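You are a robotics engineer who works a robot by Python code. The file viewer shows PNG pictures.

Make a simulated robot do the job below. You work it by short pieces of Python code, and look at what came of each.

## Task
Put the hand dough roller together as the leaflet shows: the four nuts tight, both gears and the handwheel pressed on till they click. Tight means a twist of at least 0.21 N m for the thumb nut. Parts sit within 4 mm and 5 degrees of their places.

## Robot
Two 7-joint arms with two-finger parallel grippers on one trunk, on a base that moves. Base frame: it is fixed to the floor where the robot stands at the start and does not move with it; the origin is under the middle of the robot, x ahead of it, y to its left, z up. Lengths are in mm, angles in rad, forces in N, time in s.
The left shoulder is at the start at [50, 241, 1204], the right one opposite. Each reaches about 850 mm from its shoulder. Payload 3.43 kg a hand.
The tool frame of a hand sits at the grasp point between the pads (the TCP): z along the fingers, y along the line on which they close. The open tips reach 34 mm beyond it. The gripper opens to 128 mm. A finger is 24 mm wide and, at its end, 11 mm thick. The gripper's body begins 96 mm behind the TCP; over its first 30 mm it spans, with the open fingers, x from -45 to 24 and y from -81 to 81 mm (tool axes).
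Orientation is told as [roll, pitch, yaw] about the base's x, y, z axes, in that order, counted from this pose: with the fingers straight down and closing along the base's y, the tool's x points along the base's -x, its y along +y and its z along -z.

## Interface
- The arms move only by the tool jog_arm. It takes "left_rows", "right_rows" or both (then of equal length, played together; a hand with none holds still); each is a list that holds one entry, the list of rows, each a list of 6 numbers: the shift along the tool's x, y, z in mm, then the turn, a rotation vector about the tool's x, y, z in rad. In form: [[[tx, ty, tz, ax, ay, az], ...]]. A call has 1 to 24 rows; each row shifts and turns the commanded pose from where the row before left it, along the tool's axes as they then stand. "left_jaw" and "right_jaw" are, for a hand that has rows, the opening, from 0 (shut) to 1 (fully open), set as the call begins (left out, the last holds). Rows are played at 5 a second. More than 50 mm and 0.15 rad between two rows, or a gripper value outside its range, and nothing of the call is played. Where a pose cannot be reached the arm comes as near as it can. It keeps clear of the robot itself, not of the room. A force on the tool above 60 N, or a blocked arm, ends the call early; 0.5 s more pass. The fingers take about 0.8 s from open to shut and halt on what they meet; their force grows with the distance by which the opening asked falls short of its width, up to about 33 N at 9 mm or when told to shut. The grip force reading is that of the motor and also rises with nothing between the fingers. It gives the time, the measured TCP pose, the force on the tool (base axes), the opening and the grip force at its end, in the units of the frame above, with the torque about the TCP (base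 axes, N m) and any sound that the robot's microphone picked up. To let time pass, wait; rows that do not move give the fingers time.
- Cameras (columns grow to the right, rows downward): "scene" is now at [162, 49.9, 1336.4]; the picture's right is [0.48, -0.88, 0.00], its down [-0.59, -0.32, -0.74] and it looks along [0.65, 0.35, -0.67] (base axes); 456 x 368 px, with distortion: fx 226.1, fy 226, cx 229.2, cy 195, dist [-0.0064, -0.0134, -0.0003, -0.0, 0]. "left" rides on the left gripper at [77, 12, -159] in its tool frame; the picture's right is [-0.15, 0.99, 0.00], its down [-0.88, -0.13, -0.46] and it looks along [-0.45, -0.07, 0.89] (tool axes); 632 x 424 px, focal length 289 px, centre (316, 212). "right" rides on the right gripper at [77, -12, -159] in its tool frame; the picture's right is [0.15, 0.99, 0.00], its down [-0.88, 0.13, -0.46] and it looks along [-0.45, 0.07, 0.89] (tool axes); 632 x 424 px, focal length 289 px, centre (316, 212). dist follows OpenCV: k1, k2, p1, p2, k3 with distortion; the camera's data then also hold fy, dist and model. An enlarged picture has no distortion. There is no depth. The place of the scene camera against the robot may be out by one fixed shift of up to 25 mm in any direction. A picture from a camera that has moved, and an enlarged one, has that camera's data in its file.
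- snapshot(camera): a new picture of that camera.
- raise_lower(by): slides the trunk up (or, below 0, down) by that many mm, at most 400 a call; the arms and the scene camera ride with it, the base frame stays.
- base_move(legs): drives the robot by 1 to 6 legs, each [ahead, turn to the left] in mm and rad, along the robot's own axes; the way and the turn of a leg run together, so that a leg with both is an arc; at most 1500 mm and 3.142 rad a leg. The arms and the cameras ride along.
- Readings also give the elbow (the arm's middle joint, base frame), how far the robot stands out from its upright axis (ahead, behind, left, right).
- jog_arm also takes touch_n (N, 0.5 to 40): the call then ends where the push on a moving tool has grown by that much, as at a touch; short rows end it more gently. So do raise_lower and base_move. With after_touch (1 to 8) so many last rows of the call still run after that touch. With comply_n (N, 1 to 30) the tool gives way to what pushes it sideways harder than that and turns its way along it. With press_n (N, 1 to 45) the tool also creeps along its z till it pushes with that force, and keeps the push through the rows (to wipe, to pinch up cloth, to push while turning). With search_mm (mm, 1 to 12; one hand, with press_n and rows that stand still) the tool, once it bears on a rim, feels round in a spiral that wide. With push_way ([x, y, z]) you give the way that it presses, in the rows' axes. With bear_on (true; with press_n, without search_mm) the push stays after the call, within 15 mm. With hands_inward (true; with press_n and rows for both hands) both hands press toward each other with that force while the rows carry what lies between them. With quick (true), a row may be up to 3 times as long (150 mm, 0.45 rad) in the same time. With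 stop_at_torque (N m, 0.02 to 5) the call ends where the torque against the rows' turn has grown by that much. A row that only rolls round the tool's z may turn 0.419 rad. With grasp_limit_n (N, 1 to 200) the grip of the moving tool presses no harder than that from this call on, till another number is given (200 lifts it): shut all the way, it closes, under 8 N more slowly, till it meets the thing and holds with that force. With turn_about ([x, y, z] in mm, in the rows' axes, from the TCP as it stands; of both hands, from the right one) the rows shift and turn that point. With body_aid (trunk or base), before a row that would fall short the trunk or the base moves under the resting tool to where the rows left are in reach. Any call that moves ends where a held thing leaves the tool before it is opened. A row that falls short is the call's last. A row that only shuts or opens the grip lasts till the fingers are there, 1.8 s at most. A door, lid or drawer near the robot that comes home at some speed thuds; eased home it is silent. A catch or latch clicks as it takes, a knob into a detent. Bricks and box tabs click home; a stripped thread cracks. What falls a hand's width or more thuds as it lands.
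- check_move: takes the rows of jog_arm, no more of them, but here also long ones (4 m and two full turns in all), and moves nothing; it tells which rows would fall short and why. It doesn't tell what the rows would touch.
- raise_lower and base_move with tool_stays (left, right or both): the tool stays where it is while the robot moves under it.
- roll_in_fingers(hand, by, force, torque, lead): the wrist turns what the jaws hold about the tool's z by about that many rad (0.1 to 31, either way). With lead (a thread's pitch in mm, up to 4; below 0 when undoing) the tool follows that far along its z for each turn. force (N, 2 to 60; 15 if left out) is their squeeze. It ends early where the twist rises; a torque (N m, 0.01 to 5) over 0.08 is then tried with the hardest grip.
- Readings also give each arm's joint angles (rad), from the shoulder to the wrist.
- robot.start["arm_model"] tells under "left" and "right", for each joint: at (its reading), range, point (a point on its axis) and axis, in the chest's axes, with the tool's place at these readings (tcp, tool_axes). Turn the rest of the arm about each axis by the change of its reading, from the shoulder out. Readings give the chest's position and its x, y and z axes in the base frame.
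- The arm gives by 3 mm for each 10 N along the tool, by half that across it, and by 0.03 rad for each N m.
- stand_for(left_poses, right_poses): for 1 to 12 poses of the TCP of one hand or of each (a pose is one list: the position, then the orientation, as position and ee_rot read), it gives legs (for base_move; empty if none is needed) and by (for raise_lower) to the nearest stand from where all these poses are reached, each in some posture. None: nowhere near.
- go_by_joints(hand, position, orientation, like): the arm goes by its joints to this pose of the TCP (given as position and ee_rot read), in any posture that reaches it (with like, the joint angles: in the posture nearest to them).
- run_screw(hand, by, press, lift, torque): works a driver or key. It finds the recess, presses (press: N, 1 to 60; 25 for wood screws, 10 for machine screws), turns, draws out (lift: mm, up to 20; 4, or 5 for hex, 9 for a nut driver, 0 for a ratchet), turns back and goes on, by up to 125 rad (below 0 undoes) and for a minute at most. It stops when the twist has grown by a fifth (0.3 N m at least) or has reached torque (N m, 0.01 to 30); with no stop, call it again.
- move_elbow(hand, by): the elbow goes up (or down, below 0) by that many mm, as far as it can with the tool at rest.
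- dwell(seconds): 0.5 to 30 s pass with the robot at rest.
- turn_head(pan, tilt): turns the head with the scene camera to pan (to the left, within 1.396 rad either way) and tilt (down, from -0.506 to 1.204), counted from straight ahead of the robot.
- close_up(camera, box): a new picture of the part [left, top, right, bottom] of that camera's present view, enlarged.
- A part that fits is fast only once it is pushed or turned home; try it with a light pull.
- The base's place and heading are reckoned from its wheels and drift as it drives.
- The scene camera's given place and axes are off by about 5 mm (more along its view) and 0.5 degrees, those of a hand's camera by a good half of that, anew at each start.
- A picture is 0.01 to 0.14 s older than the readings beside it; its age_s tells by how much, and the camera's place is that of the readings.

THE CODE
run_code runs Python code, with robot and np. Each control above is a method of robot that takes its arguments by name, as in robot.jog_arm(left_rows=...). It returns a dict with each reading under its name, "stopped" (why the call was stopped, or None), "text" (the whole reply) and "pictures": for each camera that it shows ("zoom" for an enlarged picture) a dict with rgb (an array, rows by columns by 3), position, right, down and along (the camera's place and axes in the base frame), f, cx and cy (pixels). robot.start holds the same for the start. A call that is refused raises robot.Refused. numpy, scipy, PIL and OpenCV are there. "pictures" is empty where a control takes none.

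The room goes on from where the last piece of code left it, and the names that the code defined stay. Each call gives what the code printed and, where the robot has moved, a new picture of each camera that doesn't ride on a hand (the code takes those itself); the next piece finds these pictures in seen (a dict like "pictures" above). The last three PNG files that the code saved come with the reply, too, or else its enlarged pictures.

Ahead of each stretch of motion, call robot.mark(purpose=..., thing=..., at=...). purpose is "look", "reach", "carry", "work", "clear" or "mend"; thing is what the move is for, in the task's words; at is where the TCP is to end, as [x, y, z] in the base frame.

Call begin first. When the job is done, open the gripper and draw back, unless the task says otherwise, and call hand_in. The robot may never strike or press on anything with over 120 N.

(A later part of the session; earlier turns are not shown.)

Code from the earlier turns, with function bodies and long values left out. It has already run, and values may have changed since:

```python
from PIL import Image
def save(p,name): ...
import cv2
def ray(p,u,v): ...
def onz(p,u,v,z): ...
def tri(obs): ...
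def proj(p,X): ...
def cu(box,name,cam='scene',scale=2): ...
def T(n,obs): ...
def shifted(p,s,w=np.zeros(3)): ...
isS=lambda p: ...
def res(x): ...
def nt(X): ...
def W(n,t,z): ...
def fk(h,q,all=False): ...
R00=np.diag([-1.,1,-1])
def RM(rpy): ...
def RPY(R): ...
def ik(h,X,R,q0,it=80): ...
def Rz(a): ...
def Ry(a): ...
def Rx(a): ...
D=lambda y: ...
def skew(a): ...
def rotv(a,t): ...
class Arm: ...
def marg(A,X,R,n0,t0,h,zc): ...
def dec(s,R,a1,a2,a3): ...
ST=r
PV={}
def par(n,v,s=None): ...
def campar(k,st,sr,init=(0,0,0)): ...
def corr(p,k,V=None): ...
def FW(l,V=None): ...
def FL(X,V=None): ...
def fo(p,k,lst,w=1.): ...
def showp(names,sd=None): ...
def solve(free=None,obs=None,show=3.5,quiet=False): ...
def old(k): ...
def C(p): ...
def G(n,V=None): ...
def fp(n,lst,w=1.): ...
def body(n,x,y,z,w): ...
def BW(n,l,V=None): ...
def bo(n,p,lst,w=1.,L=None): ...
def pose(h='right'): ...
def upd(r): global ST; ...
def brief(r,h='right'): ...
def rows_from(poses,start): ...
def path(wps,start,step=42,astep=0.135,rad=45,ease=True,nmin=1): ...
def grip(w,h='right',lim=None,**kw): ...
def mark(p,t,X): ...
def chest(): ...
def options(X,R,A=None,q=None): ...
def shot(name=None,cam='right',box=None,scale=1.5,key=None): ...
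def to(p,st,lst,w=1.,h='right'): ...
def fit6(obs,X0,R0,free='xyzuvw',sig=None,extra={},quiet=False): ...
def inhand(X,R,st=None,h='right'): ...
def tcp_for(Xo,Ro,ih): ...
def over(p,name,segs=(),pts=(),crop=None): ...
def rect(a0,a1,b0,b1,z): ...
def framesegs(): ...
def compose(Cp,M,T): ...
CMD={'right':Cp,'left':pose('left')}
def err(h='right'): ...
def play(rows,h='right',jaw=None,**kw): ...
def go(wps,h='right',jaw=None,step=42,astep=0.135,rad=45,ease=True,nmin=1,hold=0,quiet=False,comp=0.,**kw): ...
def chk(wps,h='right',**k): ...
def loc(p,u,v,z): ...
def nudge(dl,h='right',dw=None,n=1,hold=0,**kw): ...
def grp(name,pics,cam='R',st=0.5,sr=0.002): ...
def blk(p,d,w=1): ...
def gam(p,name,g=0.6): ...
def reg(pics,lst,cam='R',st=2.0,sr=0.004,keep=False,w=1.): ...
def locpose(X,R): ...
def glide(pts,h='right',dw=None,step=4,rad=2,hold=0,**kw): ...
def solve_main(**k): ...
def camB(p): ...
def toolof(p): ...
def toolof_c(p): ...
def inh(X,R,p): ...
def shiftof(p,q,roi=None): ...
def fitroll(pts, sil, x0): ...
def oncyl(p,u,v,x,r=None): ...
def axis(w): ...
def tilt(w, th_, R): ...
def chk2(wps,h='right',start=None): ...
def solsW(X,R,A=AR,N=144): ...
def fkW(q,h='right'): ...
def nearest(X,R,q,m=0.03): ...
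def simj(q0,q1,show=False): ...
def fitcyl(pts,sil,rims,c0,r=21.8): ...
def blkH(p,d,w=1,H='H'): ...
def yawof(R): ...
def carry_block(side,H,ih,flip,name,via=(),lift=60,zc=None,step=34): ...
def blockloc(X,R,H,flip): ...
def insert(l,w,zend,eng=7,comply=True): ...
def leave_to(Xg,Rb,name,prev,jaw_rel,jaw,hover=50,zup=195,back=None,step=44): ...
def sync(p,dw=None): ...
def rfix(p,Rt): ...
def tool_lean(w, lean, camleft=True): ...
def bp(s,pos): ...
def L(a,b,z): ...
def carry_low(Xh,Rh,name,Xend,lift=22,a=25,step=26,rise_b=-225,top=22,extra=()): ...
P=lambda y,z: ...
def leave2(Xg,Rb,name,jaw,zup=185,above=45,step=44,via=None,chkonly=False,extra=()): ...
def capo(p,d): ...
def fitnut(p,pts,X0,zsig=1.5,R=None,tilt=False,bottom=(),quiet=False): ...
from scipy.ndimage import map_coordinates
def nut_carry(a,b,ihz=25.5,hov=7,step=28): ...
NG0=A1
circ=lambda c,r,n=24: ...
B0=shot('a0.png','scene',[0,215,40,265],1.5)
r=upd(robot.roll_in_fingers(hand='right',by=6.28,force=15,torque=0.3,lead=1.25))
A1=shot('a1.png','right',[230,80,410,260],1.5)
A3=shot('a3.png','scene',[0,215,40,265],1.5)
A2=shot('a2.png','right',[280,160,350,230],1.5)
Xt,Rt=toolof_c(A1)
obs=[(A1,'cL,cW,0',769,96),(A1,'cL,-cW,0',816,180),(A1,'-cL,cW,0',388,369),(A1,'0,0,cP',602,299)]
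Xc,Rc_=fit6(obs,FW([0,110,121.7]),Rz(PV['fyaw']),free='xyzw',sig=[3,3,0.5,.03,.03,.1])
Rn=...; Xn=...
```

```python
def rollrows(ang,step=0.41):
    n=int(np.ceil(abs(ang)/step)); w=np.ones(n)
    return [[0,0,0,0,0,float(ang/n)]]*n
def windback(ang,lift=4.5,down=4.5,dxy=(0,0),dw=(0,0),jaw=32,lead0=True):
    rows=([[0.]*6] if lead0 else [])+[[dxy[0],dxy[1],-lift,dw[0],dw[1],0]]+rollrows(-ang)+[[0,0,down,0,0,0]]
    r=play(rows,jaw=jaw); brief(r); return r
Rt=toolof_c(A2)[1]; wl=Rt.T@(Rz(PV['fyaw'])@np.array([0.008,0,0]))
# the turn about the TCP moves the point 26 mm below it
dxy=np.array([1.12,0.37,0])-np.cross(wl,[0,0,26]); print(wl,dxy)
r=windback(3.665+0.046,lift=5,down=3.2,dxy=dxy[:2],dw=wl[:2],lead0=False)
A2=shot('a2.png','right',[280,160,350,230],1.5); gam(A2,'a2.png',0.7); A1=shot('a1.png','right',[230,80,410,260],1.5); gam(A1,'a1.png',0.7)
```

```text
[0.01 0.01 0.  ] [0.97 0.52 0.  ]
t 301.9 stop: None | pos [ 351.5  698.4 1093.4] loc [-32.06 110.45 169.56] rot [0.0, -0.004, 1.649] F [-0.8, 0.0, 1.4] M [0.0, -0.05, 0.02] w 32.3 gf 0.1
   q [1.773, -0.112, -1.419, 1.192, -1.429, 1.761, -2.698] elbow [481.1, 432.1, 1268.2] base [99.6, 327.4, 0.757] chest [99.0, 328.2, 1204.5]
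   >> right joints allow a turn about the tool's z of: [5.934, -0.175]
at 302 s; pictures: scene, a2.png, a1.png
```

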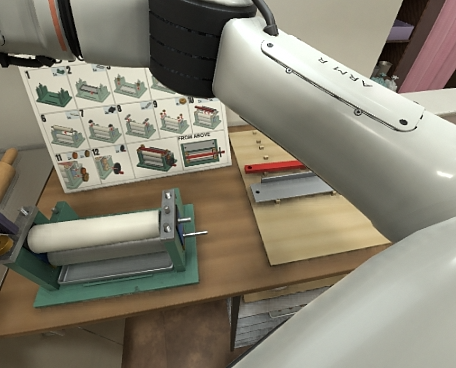

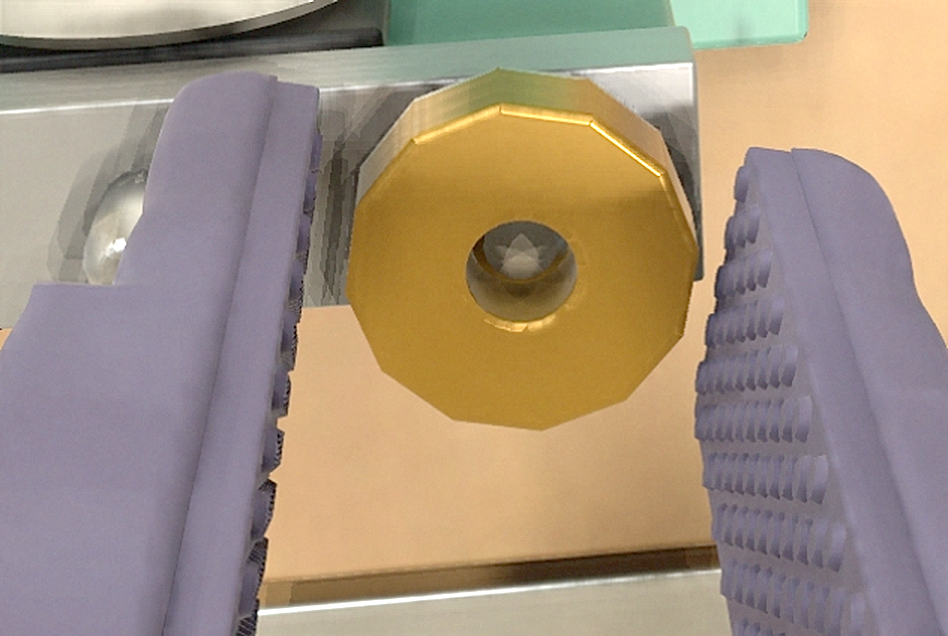

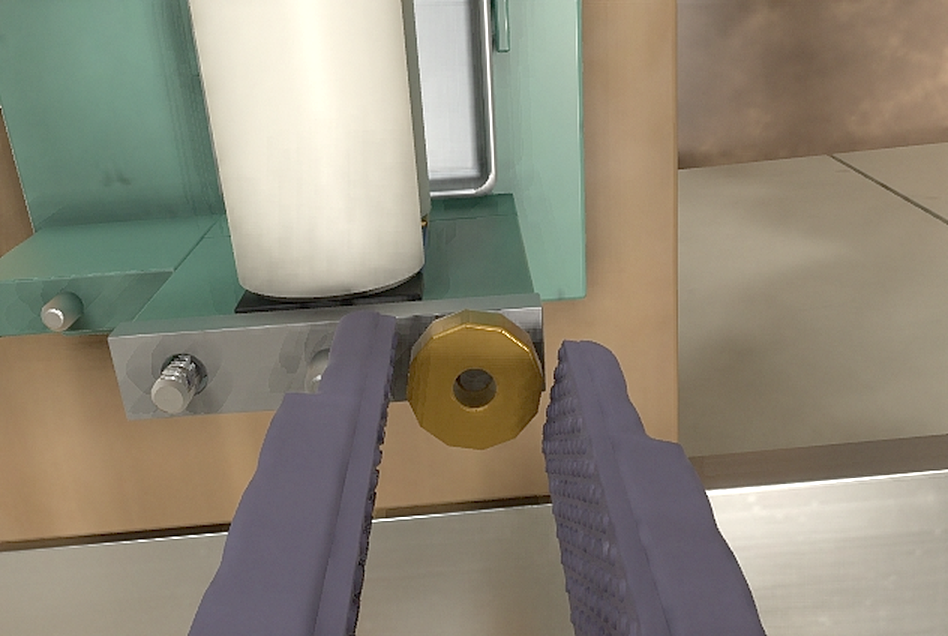

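```python
Xn,Rn=fitnut(A2,[(499,103),(593,113),(666,171),(698,253),(684,337),(624,400),(541,430),(452,421),(381,370),(346,292),(356,207),(412,140)],Xn,zsig=3,R=13.81)
inh(Xn,Rn,A2); print('flat err',(yawof(Rn)+np.pi/12-yawof(toolof_c(A2)[1]@R00)+np.pi/12)%(np.pi/6)-np.pi/12)
from scipy.optimize import minimize
from scipy.ndimage import gaussian_filter
def autonut(p,d0=(0,0,27),name=None,zs=4):
    """nut's top centre in tool axes and its flats' turn, from the colour outline"""
    a=np.asarray(p['rgb']).astype(float); s=(a[...,0]-a[...,2])/(a.sum(2)+10); s=gaussian_filter(s,1.0)
    L=gaussian_filter(np.log(a.sum(2)+20),1.0)
    c=C(p); Xt,Rt=toolof_c(p)
    def outline(x):
        t=x[3]+np.pi/12+np.arange(12)*np.pi/6
        V=np.array([[x[0]+13.81*np.cos(u),x[1]+13.81*np.sin(u),x[2]+h] for h in(0,9.0) for u in t])
        q=proj(c,Xt+V@Rt.T); hull=cv2.convexHull(q.astype('float32'),returnPoints=False)[:,0]; return q[hull]
    def score(x,e):
        q=outline(x); q2=np.roll(q,-1,0); ctr=q.mean(0); tt=np.linspace(.1,.9,9)[:,None,None]
        P_=(q*(1-tt)+q2*tt).reshape(-1,2); n=np.stack([(q2-q)[:,1],-(q2-q)[:,0]],1); ln=np.linalg.norm(n,axis=1); n/=ln[:,None]+1e-9
        n*=np.sign(((q+q2)/2-ctr)*n).sum(1,keepdims=True).clip(-1,1)*0+np.sign((((q+q2)/2-ctr)*n).sum(1,keepdims=True)); N=np.tile(n,(9,1)); W_=np.tile(ln,9)
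        g=lambda im,P: map_coordinates(im,P.T[::-1],order=1,mode='nearest')
        v=np.clip(g(s,P_-e*N)-g(s,P_+e*N),-.1,.15)+0.1*np.clip(np.abs(g(L,P_-e*N)-g(L,P_+e*N)),0,.4)
        return -(v*W_).sum()/W_.sum()+1e-4*((x[2]-d0[2])/zs)**2
    best=None
    for w0 in np.arange(-3,3)*np.pi/36:
        x=np.r_[d0,w0]
        for e in (16,6,2.5):
            sim=np.vstack([x]+[x+np.eye(4)[i]*[1,1,2,.05][i]*e/8 for i in range(4)])
            o=minimize(score,x,args=(e,),method='Nelder-Mead',options=dict(initial_simplex=sim,xatol=.02,fatol=1e-5,maxfev=300)); x=o.x
        if best is None or o.fun<best.fun: best=o
    x=best.x; x[3]=(x[3]+np.pi/12)%(np.pi/6)-np.pi/12
    if name:
        im=(np.clip(a/np.percentile(a,99.5),0,1)**.7*255).astype('uint8').copy(); cv2.polylines(im,[np.round(outline(x)*8).astype('int32')],True,(255,0,255),1,cv2.LINE_AA,3); Image.fromarray(im).save(name)
    print('nut in hand',x[:3].round(2),'turn about tool z',round(x[3],3),'score',round(-best.fun,3)); return x
import time; t=time.time(); x=autonut(A2,name='ov.png'); print(time.time()-t); autonut(NG0)
```

```text
fit rms 1.09 d [-0.01  0.   -0.03] [0.0, 0.0, -0.0] {} sd [0.155, 0.027, 0.363, 0.002]
in hand [ 1.97  0.78 27.63] [0.002, 0.002, 2.876]
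flat err 0.00389550528427024
nut in hand [ 1.33  0.91 29.05] turn about tool z 0.003 score 0.16
1.7249324321746826
nut in hand [-1.23  0.34 26.46] turn about tool z 0.009 score 0.161
at 302 s; pictures: ov.png
```

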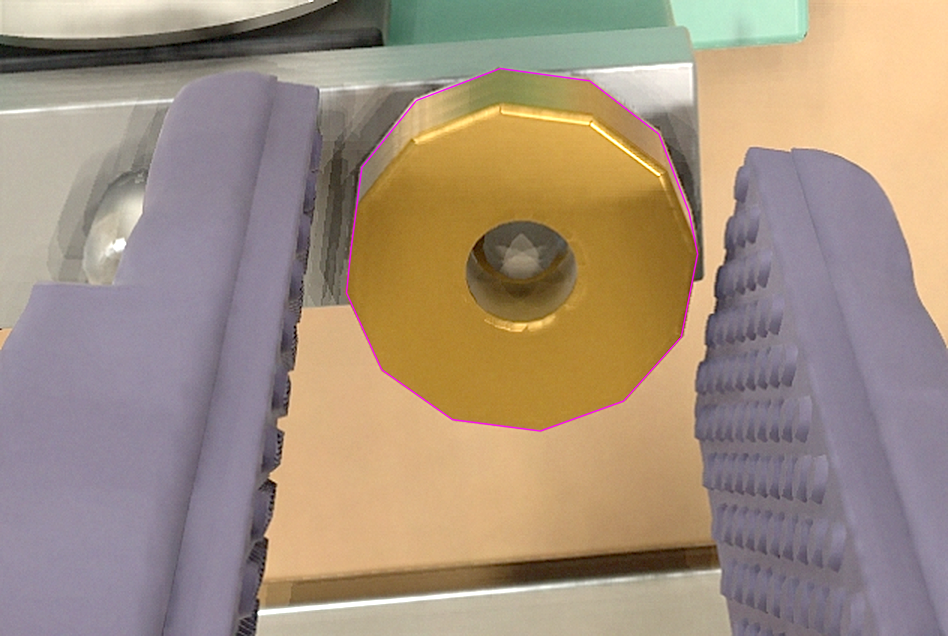

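```python
def stroke(ang,step=0.41,tq=0.15,lead=1.25,jaw=None,pre=0,**kw):
    n=int(np.ceil(abs(ang)/step)); rows=[[0.]*6]*pre+[[0,0,lead*ang/n/(2*np.pi),0,0,float(ang/n)]]*n
    q0=ST['right_joint angles'][6]; y0=ST['right_ee_rot'][2]
    r=play(rows,jaw=jaw,stop_at_torque=tq,**kw); brief(r); print('   turned',round(r['right_joint angles'][6]-q0,2),'M tool z',round(-r['right_moment'][2],2)); return r
r=grip(22.5)
try:
    r=stroke(5.236)
except robot.Refused as e: print('refused',e)
A2=shot('a2.png','right',[280,160,350,230],1.5); x=autonut(A2,name='a2.png')
```

```text
t 302.8 stop: None | pos [ 351.   698.4 1093.4] loc [-32.54 110.59 169.56] rot [0.0, -0.004, 1.649] F [-0.6, 0.3, -1.1] M [0.0, 0.04, 0.0] w 26.3 gf 13.0
   q [1.773, -0.112, -1.419, 1.194, -1.429, 1.759, -2.697] elbow [481.1, 432.1, 1268.2] base [99.6, 327.4, 0.757] chest [99.0, 328.3, 1204.5]
   >> right joints allow a turn about the tool's z of: [5.934, -0.175]
t 305.8 stop: None | pos [ 351.6  698.8 1091.7] loc [-31.85 110.8  167.86] rot [-0.001, -0.004, 2.695] F [-2.9, 0.0, 0.5] M [-0.02, 0.16, 0.01] w 25.3 gf 10.9
   q [2.03, -0.117, -1.766, 1.189, -1.054, 1.524, 2.454] elbow [463.9, 418.2, 1332.8] base [99.6, 327.4, 0.757] chest [97.3, 328.3, 1199.2]
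   >> right joints allow a turn about the tool's z of: [0.698, -5.411]
   turned 5.15 M tool z -0.01
nut in hand [ 1.37  0.44 29.01] turn about tool z -0.151 score 0.137
at 306 s; pictures: scene, a2.png
```

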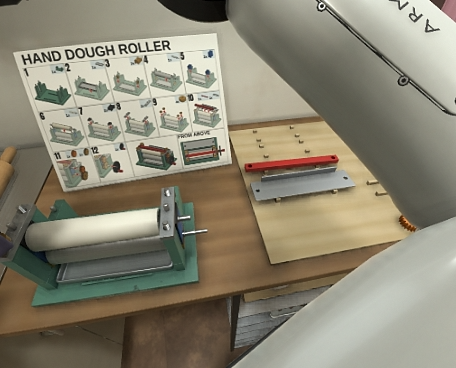

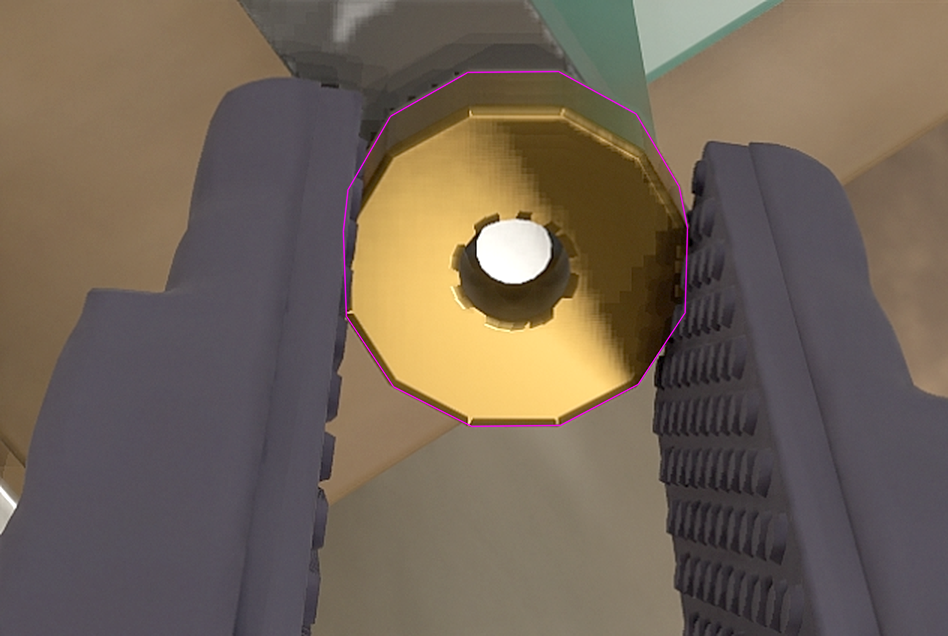

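```python
AX=np.array([0.8,0.35])
def cycle(x,n=1,step=0.41,zt=29.0,qlo=-2.75,qhi=2.6,gw=21.5,tq=0.15,lift=5):
    for i in range(n):
        q7=ST['right_joint angles'][6]
        k=int(np.floor((q7+x[3]-qlo)/(np.pi/6))); back=k*np.pi/6-x[3]
        off=x[:2]-AX+np.array([0.42,0])*(x[2]-29)*0
        F=pose()[1].T@np.array(ST['right_contact_force'])
        windback(back,lift=lift,down=lift+np.clip(x[2]-zt,-2,2)*0.7,dxy=np.where(np.abs(off)>0.7,off*0.7,0))
        p=shot(None,'right',[280,160,350,230],1.5); x=autonut(p,d0=(0.8,0.3,zt))
        if np.abs(x[:2]-AX).max()>2.6 or abs(x[2]-zt)>2.8: print('CHECK'); return x,None
        grip(gw)
        ang=min(5.236,qhi-ST['right_joint angles'][6])
        r=stroke(ang,step=step,tq=tq)
        p=shot(None,'right',[280,160,350,230],1.5); x=autonut(p,d0=(0.8,0.3,zt),name='a2.png')
        print('=== nut top z ~',round(FL(pose()[0])[2]-x[2]+1.1,1))
        if r['stopped'] or np.linalg.norm(r['right_contact_force'])>9: break
    return x,r
x,r=cycle(x,3)
A3=shot('a3.png','scene',[0,215,40,265],1.5); gam(A3,'a3.png',0.7)
```

```text
t 309.6 stop: None | pos [ 352.   699.2 1090.4] loc [-31.35 111.06 166.56] rot [-0.001, -0.002, 1.279] F [0.4, 0.3, 0.3] M [-0.01, -0.02, 0.03] w 31.4 gf 0.0
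   q [1.78, -0.113, -1.426, 1.185, -1.422, 1.759, -2.334] elbow [481.1, 434.6, 1267.8] base [99.6, 327.4, 0.757] chest [99.6, 328.3, 1201.8]
   >> right joints allow a turn about the tool's z of: [5.411, -0.524]
nut in hand [ 1.66  1.55 29.48] turn about tool z 0.009 score 0.16
t 310.3 stop: None | pos [ 352.2  699.6 1091.5] loc [-31.05 111.39 167.66] rot [0.001, -0.002, 1.279] F [-1.4, 0.0, -1.5] M [0.03, 0.07, -0.03] w 26.5 gf 15.9
   q [1.778, -0.113, -1.426, 1.185, -1.421, 1.758, -2.334] elbow [479.4, 432.9, 1266.9] base [99.6, 327.4, 0.757] chest [99.4, 328.2, 1201.8]
   >> right joints allow a turn about the tool's z of: [5.411, -0.524]
t 313.3 stop: None | pos [ 351.4  699.3 1090.7] loc [-31.9  111.34 166.86] rot [0.002, 0.004, 2.623] F [-2.8, -1.4, -0.1] M [-0.04, 0.1, 0.04] w 25.5 gf 12.8
   q [2.023, -0.124, -1.763, 1.182, -1.063, 1.531, 2.529] elbow [462.9, 422.1, 1330.8] base [99.6, 327.4, 0.757] chest [100.1, 328.6, 1198.7]
   >> right joints allow a turn about the tool's z of: [0.524, -5.585]
   turned 4.86 M tool z -0.04
nut in hand [ 1.6   0.47 28.34] turn about tool z -0.131 score 0.134
=== nut top z ~ 139.6
t 317.0 stop: None | pos [ 353.2  697.6 1090.7] loc [-30.67 109.18 166.86] rot [-0.004, -0.004, 1.185] F [0.0, -0.3, -0.5] M [-0.03, -0.01, -0.01] w 32.8 gf 0.1
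   q [1.778, -0.11, -1.419, 1.196, -1.431, 1.765, -2.232] elbow [483.4, 432.1, 1268.3] base [99.6, 327.4, 0.757] chest [100.3, 328.7, 1198.8]
   >> right joints allow a turn about the tool's z of: [5.411, -0.698]
nut in hand [ 1.02  1.85 28.47] turn about tool z 0.005 score 0.159
t 317.8 stop: None | pos [ 351.8  697.6 1090. ] loc [-32.01 109.59 166.16] rot [-0.002, -0.004, 1.185] F [-2.4, 0.6, 0.2] M [0.02, 0.08, -0.01] w 25.9 gf 14.6
   q [1.778, -0.11, -1.417, 1.197, -1.429, 1.763, -2.231] elbow [482.2, 432.5, 1263.0] base [99.5, 327.4, 0.757] chest [100.0, 328.8, 1198.8]
   >> right joints allow a turn about the tool's z of: [5.411, -0.698]
t 320.7 stop: None | pos [ 351.7  697.4 1088.9] loc [-32.16 109.43 165.06] rot [-0.005, -0.005, 2.634] F [-4.5, -1.0, 1.0] M [0.02, 0.09, 0.04] w 25.6 gf 13.3
   q [2.002, -0.108, -1.742, 1.203, -1.094, 1.529, 2.532] elbow [466.6, 419.1, 1328.4] base [99.6, 327.4, 0.757] chest [99.4, 328.4, 1202.6]
   >> right joints allow a turn about the tool's z of: [0.524, -5.585]
   turned 4.76 M tool z -0.04
nut in hand [ 0.69  0.47 28.78] turn about tool z -0.126 score 0.136
=== nut top z ~ 137.4
t 324.6 stop: None | pos [ 353.2  698.1 1087.5] loc [-30.53 109.66 163.66] rot [0.0, -0.002, 1.193] F [1.0, 0.1, -0.9] M [-0.02, 0.01, 0.0] w 32.4 gf 0.0
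   q [1.766, -0.108, -1.419, 1.196, -1.438, 1.761, -2.244] elbow [479.5, 432.5, 1265.8] base [99.6, 327.4, 0.757] chest [99.8, 328.4, 1202.6]
   >> right joints allow a turn about the tool's z of: [5.411, -0.698]
nut in hand [ 2.1   2.02 27.11] turn about tool z 0.009 score 0.16
t 325.3 stop: None | pos [ 352.   698.9 1088.7] loc [-31.44 110.78 164.86] rot [0.002, -0.002, 1.195] F [-3.2, 2.0, 0.3] M [0.01, 0.05, -0.03] w 26.2 gf 15.0
   q [1.766, -0.11, -1.417, 1.197, -1.436, 1.759, -2.243] elbow [479.5, 432.5, 1265.8] base [99.5, 327.4, 0.757] chest [99.4, 328.6, 1202.6]
   >> right joints allow a turn about the tool's z of: [5.411, -0.698]
t 328.4 stop: stopped in row 12 (right hand): the torque grew by the amount asked; the commanded pose is now the measured one | pos [ 352.   697.4 1088.5] loc [-31.88 109.34 164.66] rot [0.002, 0.001, 2.815] F [0.3, -0.4, 0.1] M [-0.08, 0.08, -0.05] w 25.3 gf 14.0
   q [1.963, -0.11, -1.7, 1.197, -1.145, 1.562, 2.365] elbow [471.5, 421.3, 1318.9] base [99.6, 327.4, 0.757] chest [99.4, 328.3, 1204.3]
   >> right joints allow a turn about the tool's z of: [0.698, -5.411]
   >> stopped in row 12 (right hand): the torque grew by the amount asked; the commanded pose is now the measured one
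   turned 4.61 M tool z 0.05
nut in hand [ 0.06  0.49 28.09] turn about tool z -0.141 score 0.133
=== nut top z ~ 137.7
at 328 s; pictures: scene, a2.png, a3.png
```

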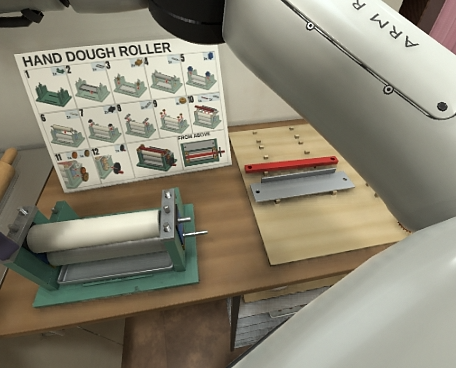

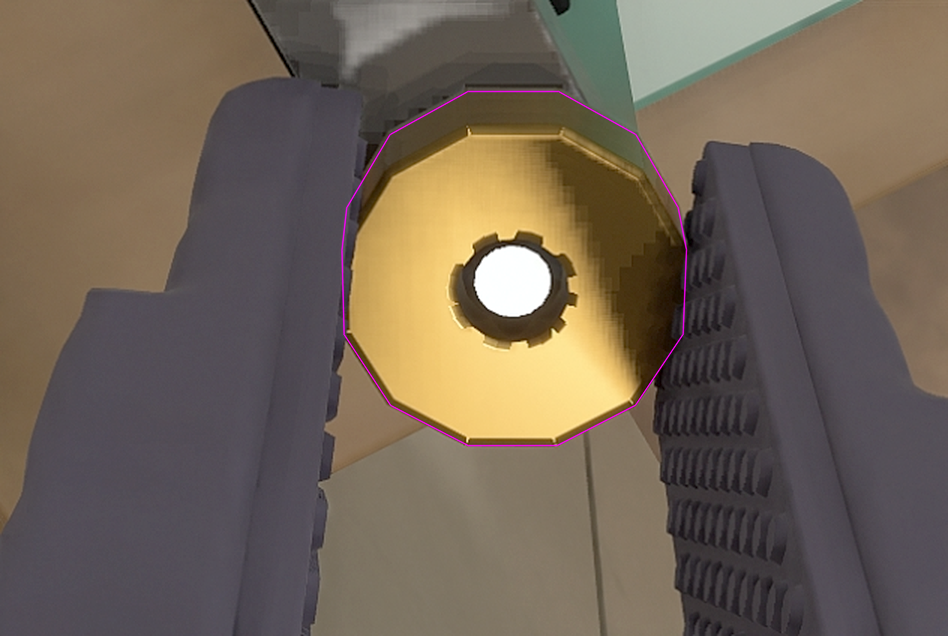

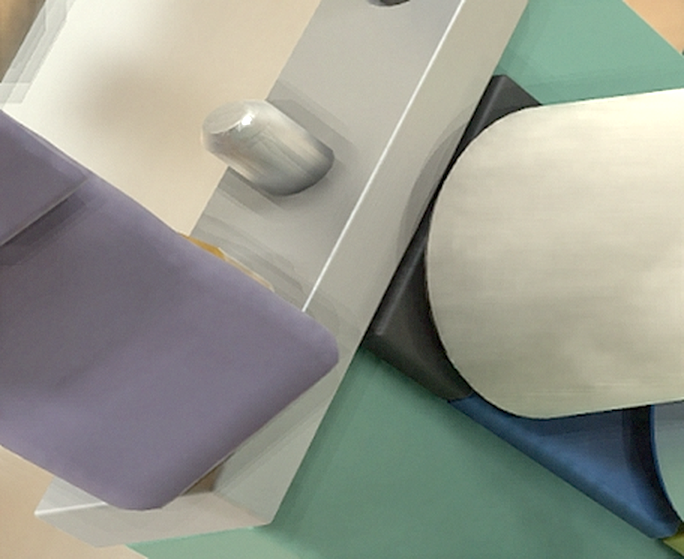

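```python
r=grip(17.5)
r=play([[0,0,0,0,0,0.05]]*5+[[0.]*6]*2,stop_at_torque=0.4); brief(r); print([l for l in r['text'].split('\n') if 'right_mean' in l or 'right_mom' in l])
p=shot(None,'right',[280,160,350,230],1.5); x=autonut(p,d0=(0.8,0.3,28),name='a2.png')
```

```text
t 329.1 stop: None | pos [ 352.   697.4 1088.5] loc [-31.88 109.34 164.66] rot [0.002, 0.001, 2.815] F [-0.3, -0.9, 0.5] M [0.03, -0.12, 0.07] w 25.1 gf 25.5
   q [1.965, -0.11, -1.7, 1.197, -1.145, 1.562, 2.365] elbow [472.7, 424.0, 1320.1] base [99.6, 327.4, 0.757] chest [99.4, 328.3, 1204.3]
   >> right joints allow a turn about the tool's z of: [0.698, -5.411]
t 330.6 stop: stopped in row 4 (right hand): the torque grew by the amount asked; the commanded pose is now the measured one | pos [ 352.1  697.2 1088.5] loc [-31.84 109.12 164.66] rot [-0.003, 0.002, 2.7] F [0.4, 0.3, 0.5] M [0.1, -0.04, 0.01] w 25.2 gf 25.4
   q [1.972, -0.108, -1.71, 1.201, -1.134, 1.553, 2.477] elbow [471.3, 419.0, 1319.9] base [99.6, 327.4, 0.757] chest [99.4, 328.3, 1204.3]
   >> right joints allow a turn about the tool's z of: [0.524, -5.411]
   >> stopped in row 4 (right hand): the torque grew by the amount asked; the commanded pose is now the measured one
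['right_moment: [0.1, -0.04, 0.01]']
nut in hand [ 0.2   0.39 27.52] turn about tool z -0.188 score 0.136
at 331 s; pictures: scene, a2.png
```

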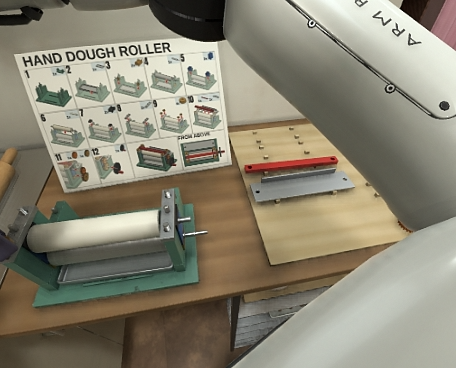

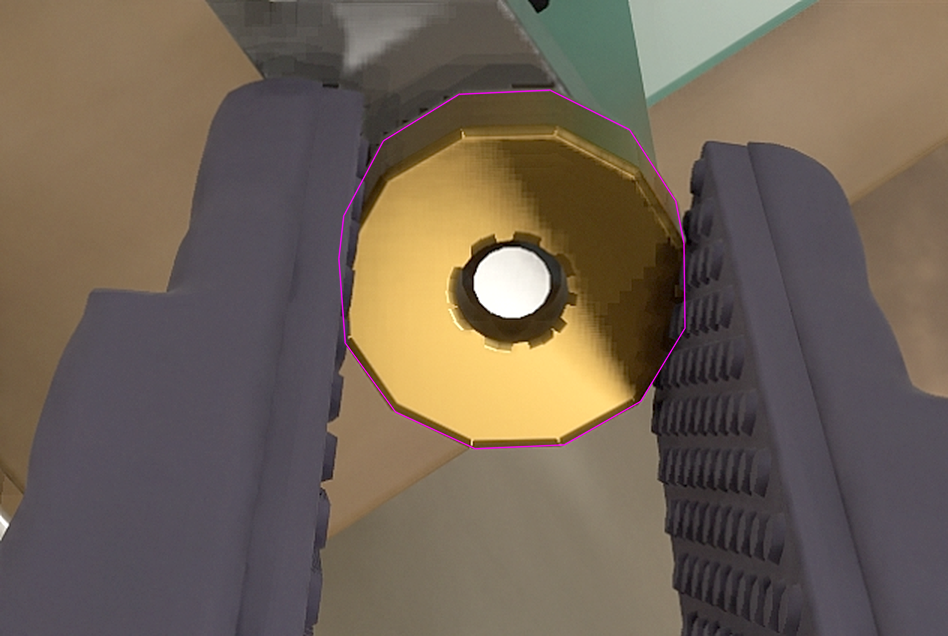

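```python
def yaw_unw():
    """present yaw, unwrapped by joint 7"""
    X,R=pose(); y=yawof(CMD['right'][1]@R00); q7=ST['right_joint angles'][6]
    est=-1.1-q7 if FL(X)[1]>-200 else -2.45-q7
    return y+2*np.pi*np.round((est-y)/(2*np.pi))
def nut_fetch(Xn,yaw=-1.25,hover=16,step=44,zup=200):
    Xc,Rc=CMD['right']; l=FL(Xc); y0=yaw_unw(); dy=yaw-y0; Xg=Xn+[0,0,34+hover]
    wp=[(FW([l[0],l[1],zup]),Rc),(FW([(l[0]+30)/2,min(l[1]-50,-60),zup]),D(y0+dy*0.3)),(FW([45,-250,zup-12]),D(y0+dy*0.55)),(Xg+[-8,30,45],D(y0+dy*0.97)),(Xg,D(yaw))]
    r=chk(wp+[(Xg-[0,0,25],D(yaw))],step=step,astep=0.145)
    if 'every row' not in r['text']: return False
    mark('clear','thumb nut',wp[0][0]); grip(33)
    mark('reach','thumb nut',Xn+[0,0,27])
    r=go(wp,jaw=42,rad=[16,60,80,30],step=step,astep=0.145); return not r['stopped']
print(yaw_unw())
ok=nut_fetch(np.array([760.3,68.5,932.5])); print(ok)
if ok:
    A2=shot('a2.png','right',[270,135,370,225],1.5); Xt,Rt=toolof_c(A2); x=autonut(A2,d0=tuple(Rt.T@(np.array([760.3,68.5,932])-Xt)),name='a2.png')
A3=shot('a3.png','scene',[0,215,40,265],1.5); gam(A3,'a3.png',0.7)
```

```text
-3.583185307179586
22 rows: every row is in reach
t 331.4 stop: None | pos [ 352.   697.2 1088.4] loc [-31.94 109.15 164.56] rot [-0.003, 0.002, 2.7] F [-0.7, 0.2, 0.6] M [0.03, -0.01, 0.01] w 33.4 gf 0.0
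   q [1.972, -0.108, -1.71, 1.201, -1.134, 1.553, 2.477] elbow [471.3, 419.0, 1319.9] base [99.6, 327.4, 0.757] chest [99.4, 328.3, 1204.3]
   >> right joints allow a turn about the tool's z of: [0.524, -5.411]
t 336.0 stop: None | pos [755.7  67.7 984.2] loc [ 170.87 -610.65   60.36] rot [0.0, -0.003, -1.247] F [0.6, -0.2, -0.7] M [0.03, -0.02, 0.0] w 42.2 gf 0.1
   q [1.735, 1.766, -1.646, 1.525, -1.607, 1.653, -1.374] elbow [484.7, -62.9, 1196.8] base [99.6, 327.4, 0.757] chest [99.4, 328.4, 1204.6]
   >> right joints allow a turn about the tool's z of: [4.363, -1.571]
   miss(loc) [-4.63  0.57  1.7 ] [-0.003, -0.0, 0.003]
True
nut in hand [-0.8   5.75 50.35] turn about tool z -0.252 score 0.163
at 336 s; pictures: scene, a2.png, a3.png
```

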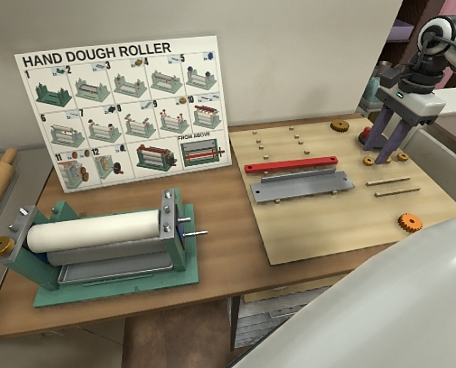

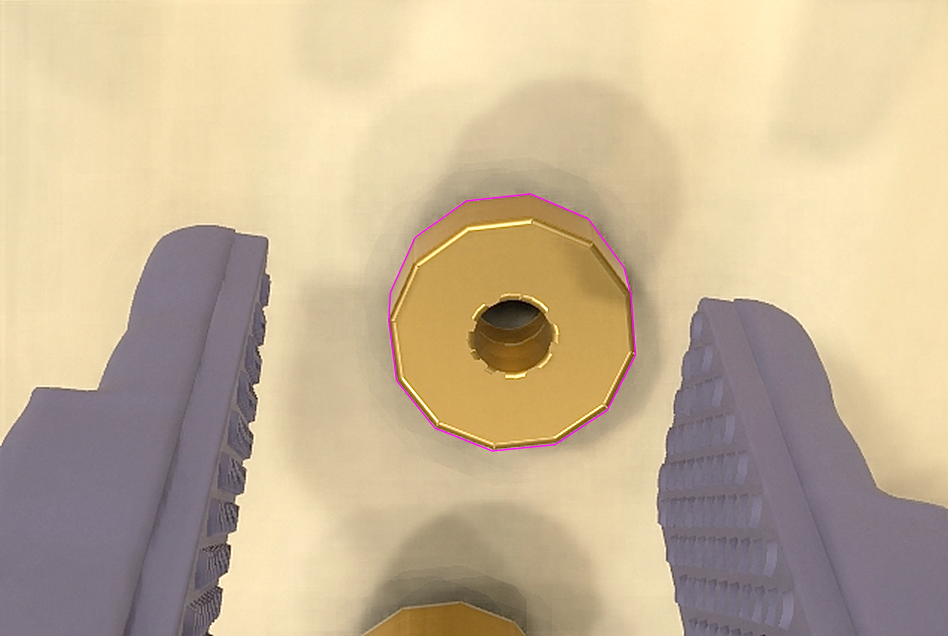

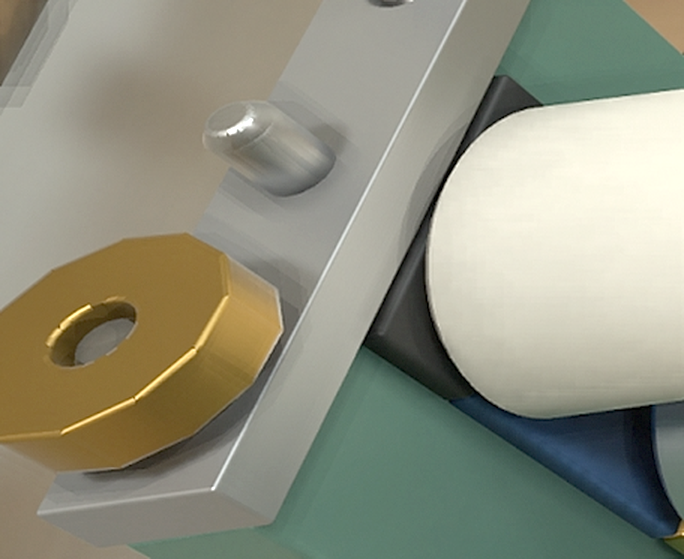

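```python
def nut_pick(x,zt=27.8):
    X0,R0_=CMD['right']; Xg=X0+R0_@np.array([x[0]-AX[0],x[1]-AX[1],x[2]-zt]); Rg=R0_@Rz(x[3])
    r=go([(Xg+[0,0,8],Rg),(Xg,Rg)],jaw=36,step=12,rad=5)
    p=shot(None,'right',[275,150,365,230],1.5); x=autonut(p,d0=(0.8,0.3,zt))
    if abs(x[0]-AX[0])>1.6 or abs(x[2]-zt)>1.6:
        X0,R0_=CMD['right']; r=go([(X0+R0_@np.array([x[0]-AX[0],x[1]-AX[1],x[2]-zt]),R0_)],ease=False)
    r=grip(17.7)
    p=shot(None,'right',[275,150,365,230],1.5); return autonut(p,d0=(0.8,0.3,zt),name='a0.png')
def nut_carry2(a,b,x,yaw,hov=7,step=28):
    Rh=D(yaw); Xh=FW([a,b,PV['zs']+hov+15.5+x[2]-1.1])
    X0,R0_=CMD['right']; l0=FL(X0); zt=FL(Xh)[2]+(16 if b>0 else 14); y0=yawof(R0_@R00); dy=yaw-y0
    f=(0.3,0.45,0.6) if b>0 else (0.45,0.68,0.86)
    wp=[(X0+[0,0,42],R0_),(FW([75,-375,l0[2]+46]),D(y0+dy*f[0])),(FW([max(a,0)*0.5+30,-275,l0[2]+70]),D(y0+dy*f[1])),(FW([a,-195,zt]),D(y0+dy*f[2])),(FW([a,b-15,zt]),Rh),(Xh,Rh)]
    r=chk(wp+[(Xh-[0,0,15],Rh)],step=step,astep=0.145)
    if 'every row' not in r['text']: return False
    mark('carry','thumb nut',Xh-[0,0,hov+5])
    r=go(wp,rad=[14,50,45,35,11],step=step,astep=0.145); return not r['stopped']
xN=nut_pick(x)
if 24<ST['right_width']<28:
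    print(nut_carry2(31.9,110,xN,1.55))
    A1=shot('a1.png','right',[210,80,430,270],1.5); gam(A1,'a1.png',0.7)
    A3=shot('a3.png','scene',[0,190,60,275],1.5); gam(A3,'a3.png',0.7)
```

```text
t 337.1 stop: None | pos [762.5  69.  960. ] loc [ 177.76 -611.39   36.16] rot [0.0, -0.001, -1.001] F [0.4, -0.1, -0.3] M [0.0, 0.0, -0.01] w 36.6 gf 0.1
   q [1.686, 1.74, -1.686, 1.484, -1.592, 1.567, -1.639] elbow [490.7, -58.3, 1197.1] base [99.6, 327.4, 0.757] chest [99.4, 328.3, 1204.6]
   >> right joints allow a turn about the tool's z of: [4.538, -1.222]
   miss(loc) [-3.19  1.3   0.05] [-0.001, -0.0, -0.003]
nut in hand [ 1.96 -2.8  28.06] turn about tool z 0.006 score 0.157
t 337.9 stop: None | pos [764.6  68.9 960.4] loc [ 179.73 -612.09   36.56] rot [0.0, -0.001, -1.001] F [0.0, 0.2, 0.4] M [0.03, 0.0, -0.01] w 25.0 gf 26.0
   q [1.686, 1.738, -1.686, 1.48, -1.592, 1.567, -1.641] elbow [490.7, -58.3, 1197.1] base [99.6, 327.4, 0.757] chest [99.4, 328.3, 1204.6]
   >> right joints allow a turn about the tool's z of: [4.538, -1.222]
nut in hand [ 1.54  0.33 28.7 ] turn about tool z 0.132 score 0.137
32 rows: every row is in reach
t 345.9 stop: None | pos [ 413.5  716.7 1107.5] loc [ 32.58 109.89 183.66] rot [-0.003, 0.003, 1.547] F [-0.8, -0.4, 0.3] M [-0.01, 0.02, 0.0] w 25.0 gf 26.4
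   q [1.841, -0.112, -1.504, 0.96, -1.37, 1.756, -2.833] elbow [477.5, 431.0, 1286.2] base [99.6, 327.4, 0.757] chest [99.7, 328.6, 1202.1]
   >> right joints allow a turn about the tool's z of: [5.934, -0.175]
   miss(loc) [ 0.68 -0.11 -0.3 ] [-0.004, -0.002, -0.003]
True
at 346 s; pictures: scene, a0.png, a1.png, a3.png
```

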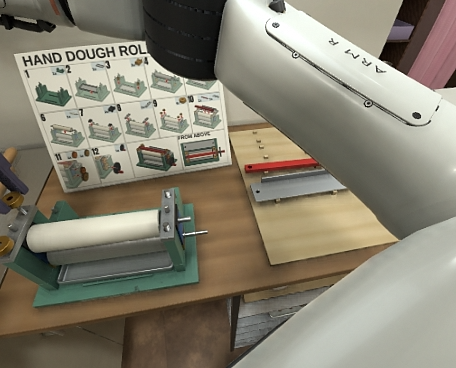

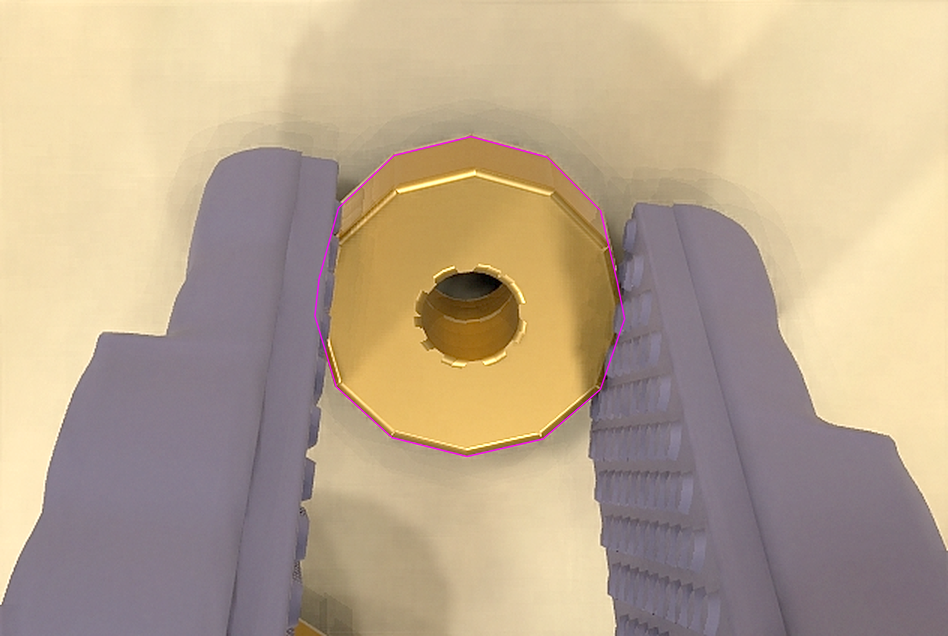

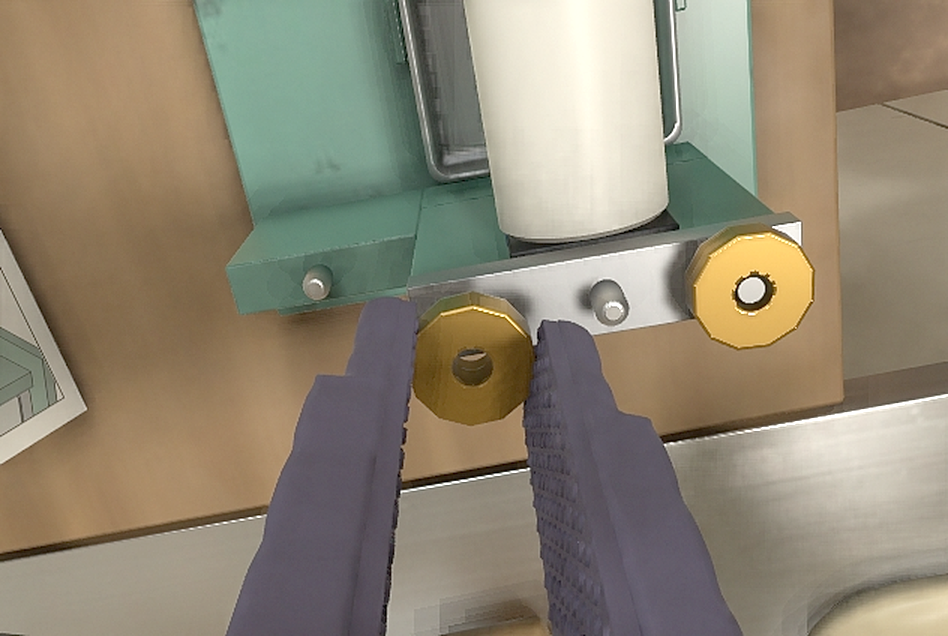

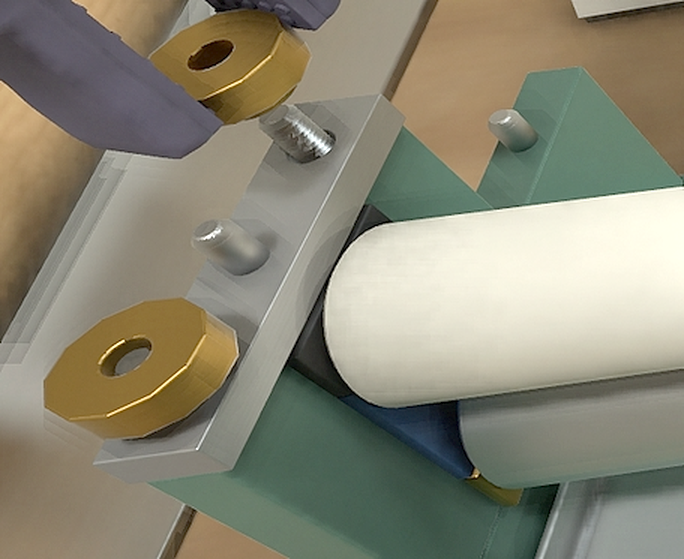

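```python
A2=shot('a2.png','right',[280,160,350,230],1.5)
reg([A1,A2],[(A1,'-sa,sb,zs',751,291),(A1,'ap,sb,zpin',314,289),(A1,'ab,LI,zr',227,265),(A1,'ab,LO,zr',237,315),(A1,'a2,LI,zr',417,237),(A1,'a2,LI,0',423,187),(A1,'-a2,LI,0',689,142)])
def nutloc(p,xN):
    Xt,Rt=toolof_c(p); nb=FL(Xt+Rt@(xN[:3]+[0.5,-0.05,-1.1+15.5])); tl=Rz(-PV['fyaw'])@Rt[:,2]
    print('tool',FL(Xt),'nut bottom',nb,'tilt',tl.round(3).tolist()); return nb,tl
xN=autonut(A2,d0=tuple(xN[:3]),name='a2.png'); nb,tl=nutloc(A2,xN)
print('cap pin',FL(onz(C(A1),613,311,PV['fz']+134.6)))
Xq,Rq=fitnut(A1,[(735,229),(768,231),(797,247),(814,272),(815,302),(800,329),(772,345),(741,349),(712,335),(694,308),(692,276),(707,247)],FW([-31.9,110,138]),zsig=3,R=13.81); print(FL(Xq))
```

```text
rms 1.41
  off  ab,LI,zr (227, 265) [-2.92  2.46]
h39 cam shift loc [ 0.72 -1.37 -0.88] rot [-0.0009, -0.0005, -0.0031]
nut in hand [ 1.32  0.39 29.36] turn about tool z 0.136 score 0.131
tool [ 32.84 110.49 183.41] nut bottom [ 32.14 108.74 139.65] tilt [0.004, -0.003, -1.0]
cap pin [ -0.58 109.02 134.6 ]
fit rms 3.28 d [-0.1   0.11  0.03] [0.0, 0.0, 0.013] {} sd [0.589, 0.237, 1.309, 0.012]
  off ('nR*1.0,nR*0.0,0', 735, 229) [2.73 4.55]
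  off ('nR*0.8660254037844387,nR*-0.49999999999999994,0', 768, 231) [ 3.18 -1.47]
  off ('nR*0.5000000000000001,nR*-0.8660254037844386,0', 797, 247) [ 2.66 -4.71]
  off ('nR*6.123233995736766e-17,nR*-1.0,0', 814, 272) [ 1.15 -4.09]
  off ('nR*-0.8660254037844387,nR*-0.49999999999999994,0', 800, 329) [-3.39 -2.14]
  off ('nR*-0.8660254037844388,nR*0.4999999999999997,0', 741, 349) [-4.03 -0.66]
  off ('nR*-1.8369701987210297e-16,nR*1.0,0', 694, 308) [-0.66  4.9 ]
  off ('nR*0.5000000000000001,nR*0.8660254037844386,0', 692, 276) [0.88 6.31]
  off ('nR*0.8660254037844384,nR*0.5000000000000004,0', 707, 247) [1.97 6.11]
[-31.43 108.37 138.03]
at 346 s; pictures: a2.png
```

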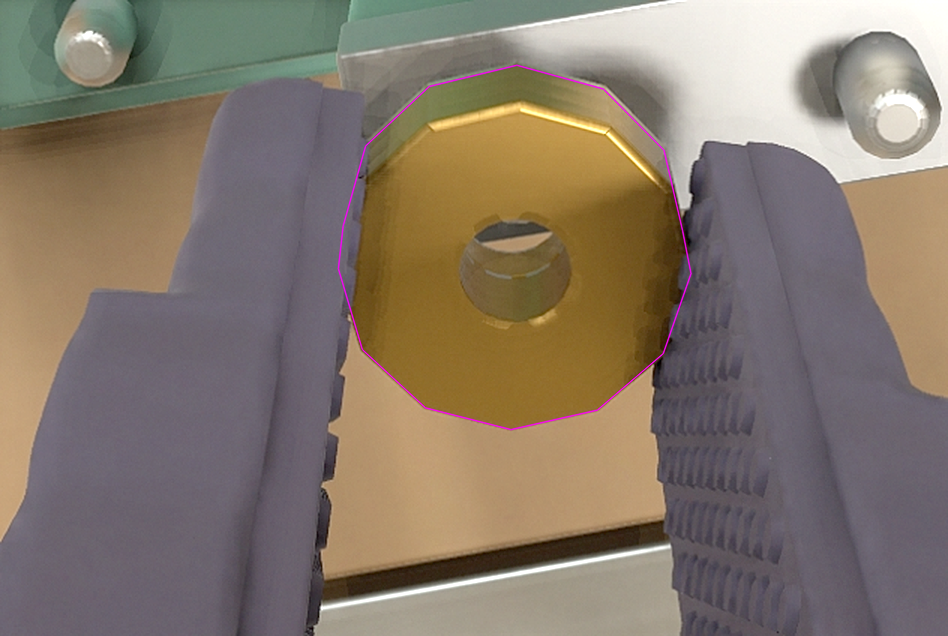

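```python
def nut_set(nb,tl,a,b):
    w=np.array([-tl[1],tl[0],0])*0.6; d=np.array([a,b])-nb[:2]-np.cross(w,[0,0,-43])[:2]; z0=pose()[0][2]
    dz=nb[2]-128.2
    r=glide([(d[0],d[1],-2.5),(d[0],d[1],-dz-3.5)],dw=w,touch_n=5,step=3)
    got=z0-pose()[0][2]; print('went',round(got,1),'of',round(dz,1)); return got>dz-2.2
ok=nut_set(nb,tl,31.9,110); print(ok)
A2=shot('a2.png','right',[280,160,350,230],1.5); x=autonut(A2,d0=tuple(xN[:3]),name='a2.png')
A3=shot('a3.png','scene',[0,190,60,275],1.5); gam(A3,'a3.png',0.7)
```

```text
t 347.5 stop: None | pos [ 413.3  717.4 1093.7] loc [ 32.59 110.62 169.86] rot [0.008, 0.006, 1.549] F [0.6, 0.5, 3.7] M [0.0, 0.04, 0.02] w 25.0 gf 25.7
   q [1.815, -0.105, -1.513, 0.976, -1.377, 1.735, -2.826] elbow [479.3, 431.4, 1277.9] base [99.6, 327.4, 0.757] chest [99.5, 328.4, 1202.2]
   >> right joints allow a turn about the tool's z of: [5.934, -0.175]
   moved(loc) [  0.01   0.73 -13.8 ] [0.001, 0.011, 0.002] F loc [0.72 0.3  3.7 ] M loc [0.01 0.04 0.02]
went 13.8 of 11.4
True
nut in hand [ 1.56  0.39 28.86] turn about tool z 0.129 score 0.128
at 348 s; pictures: scene, a2.png, a3.png
```

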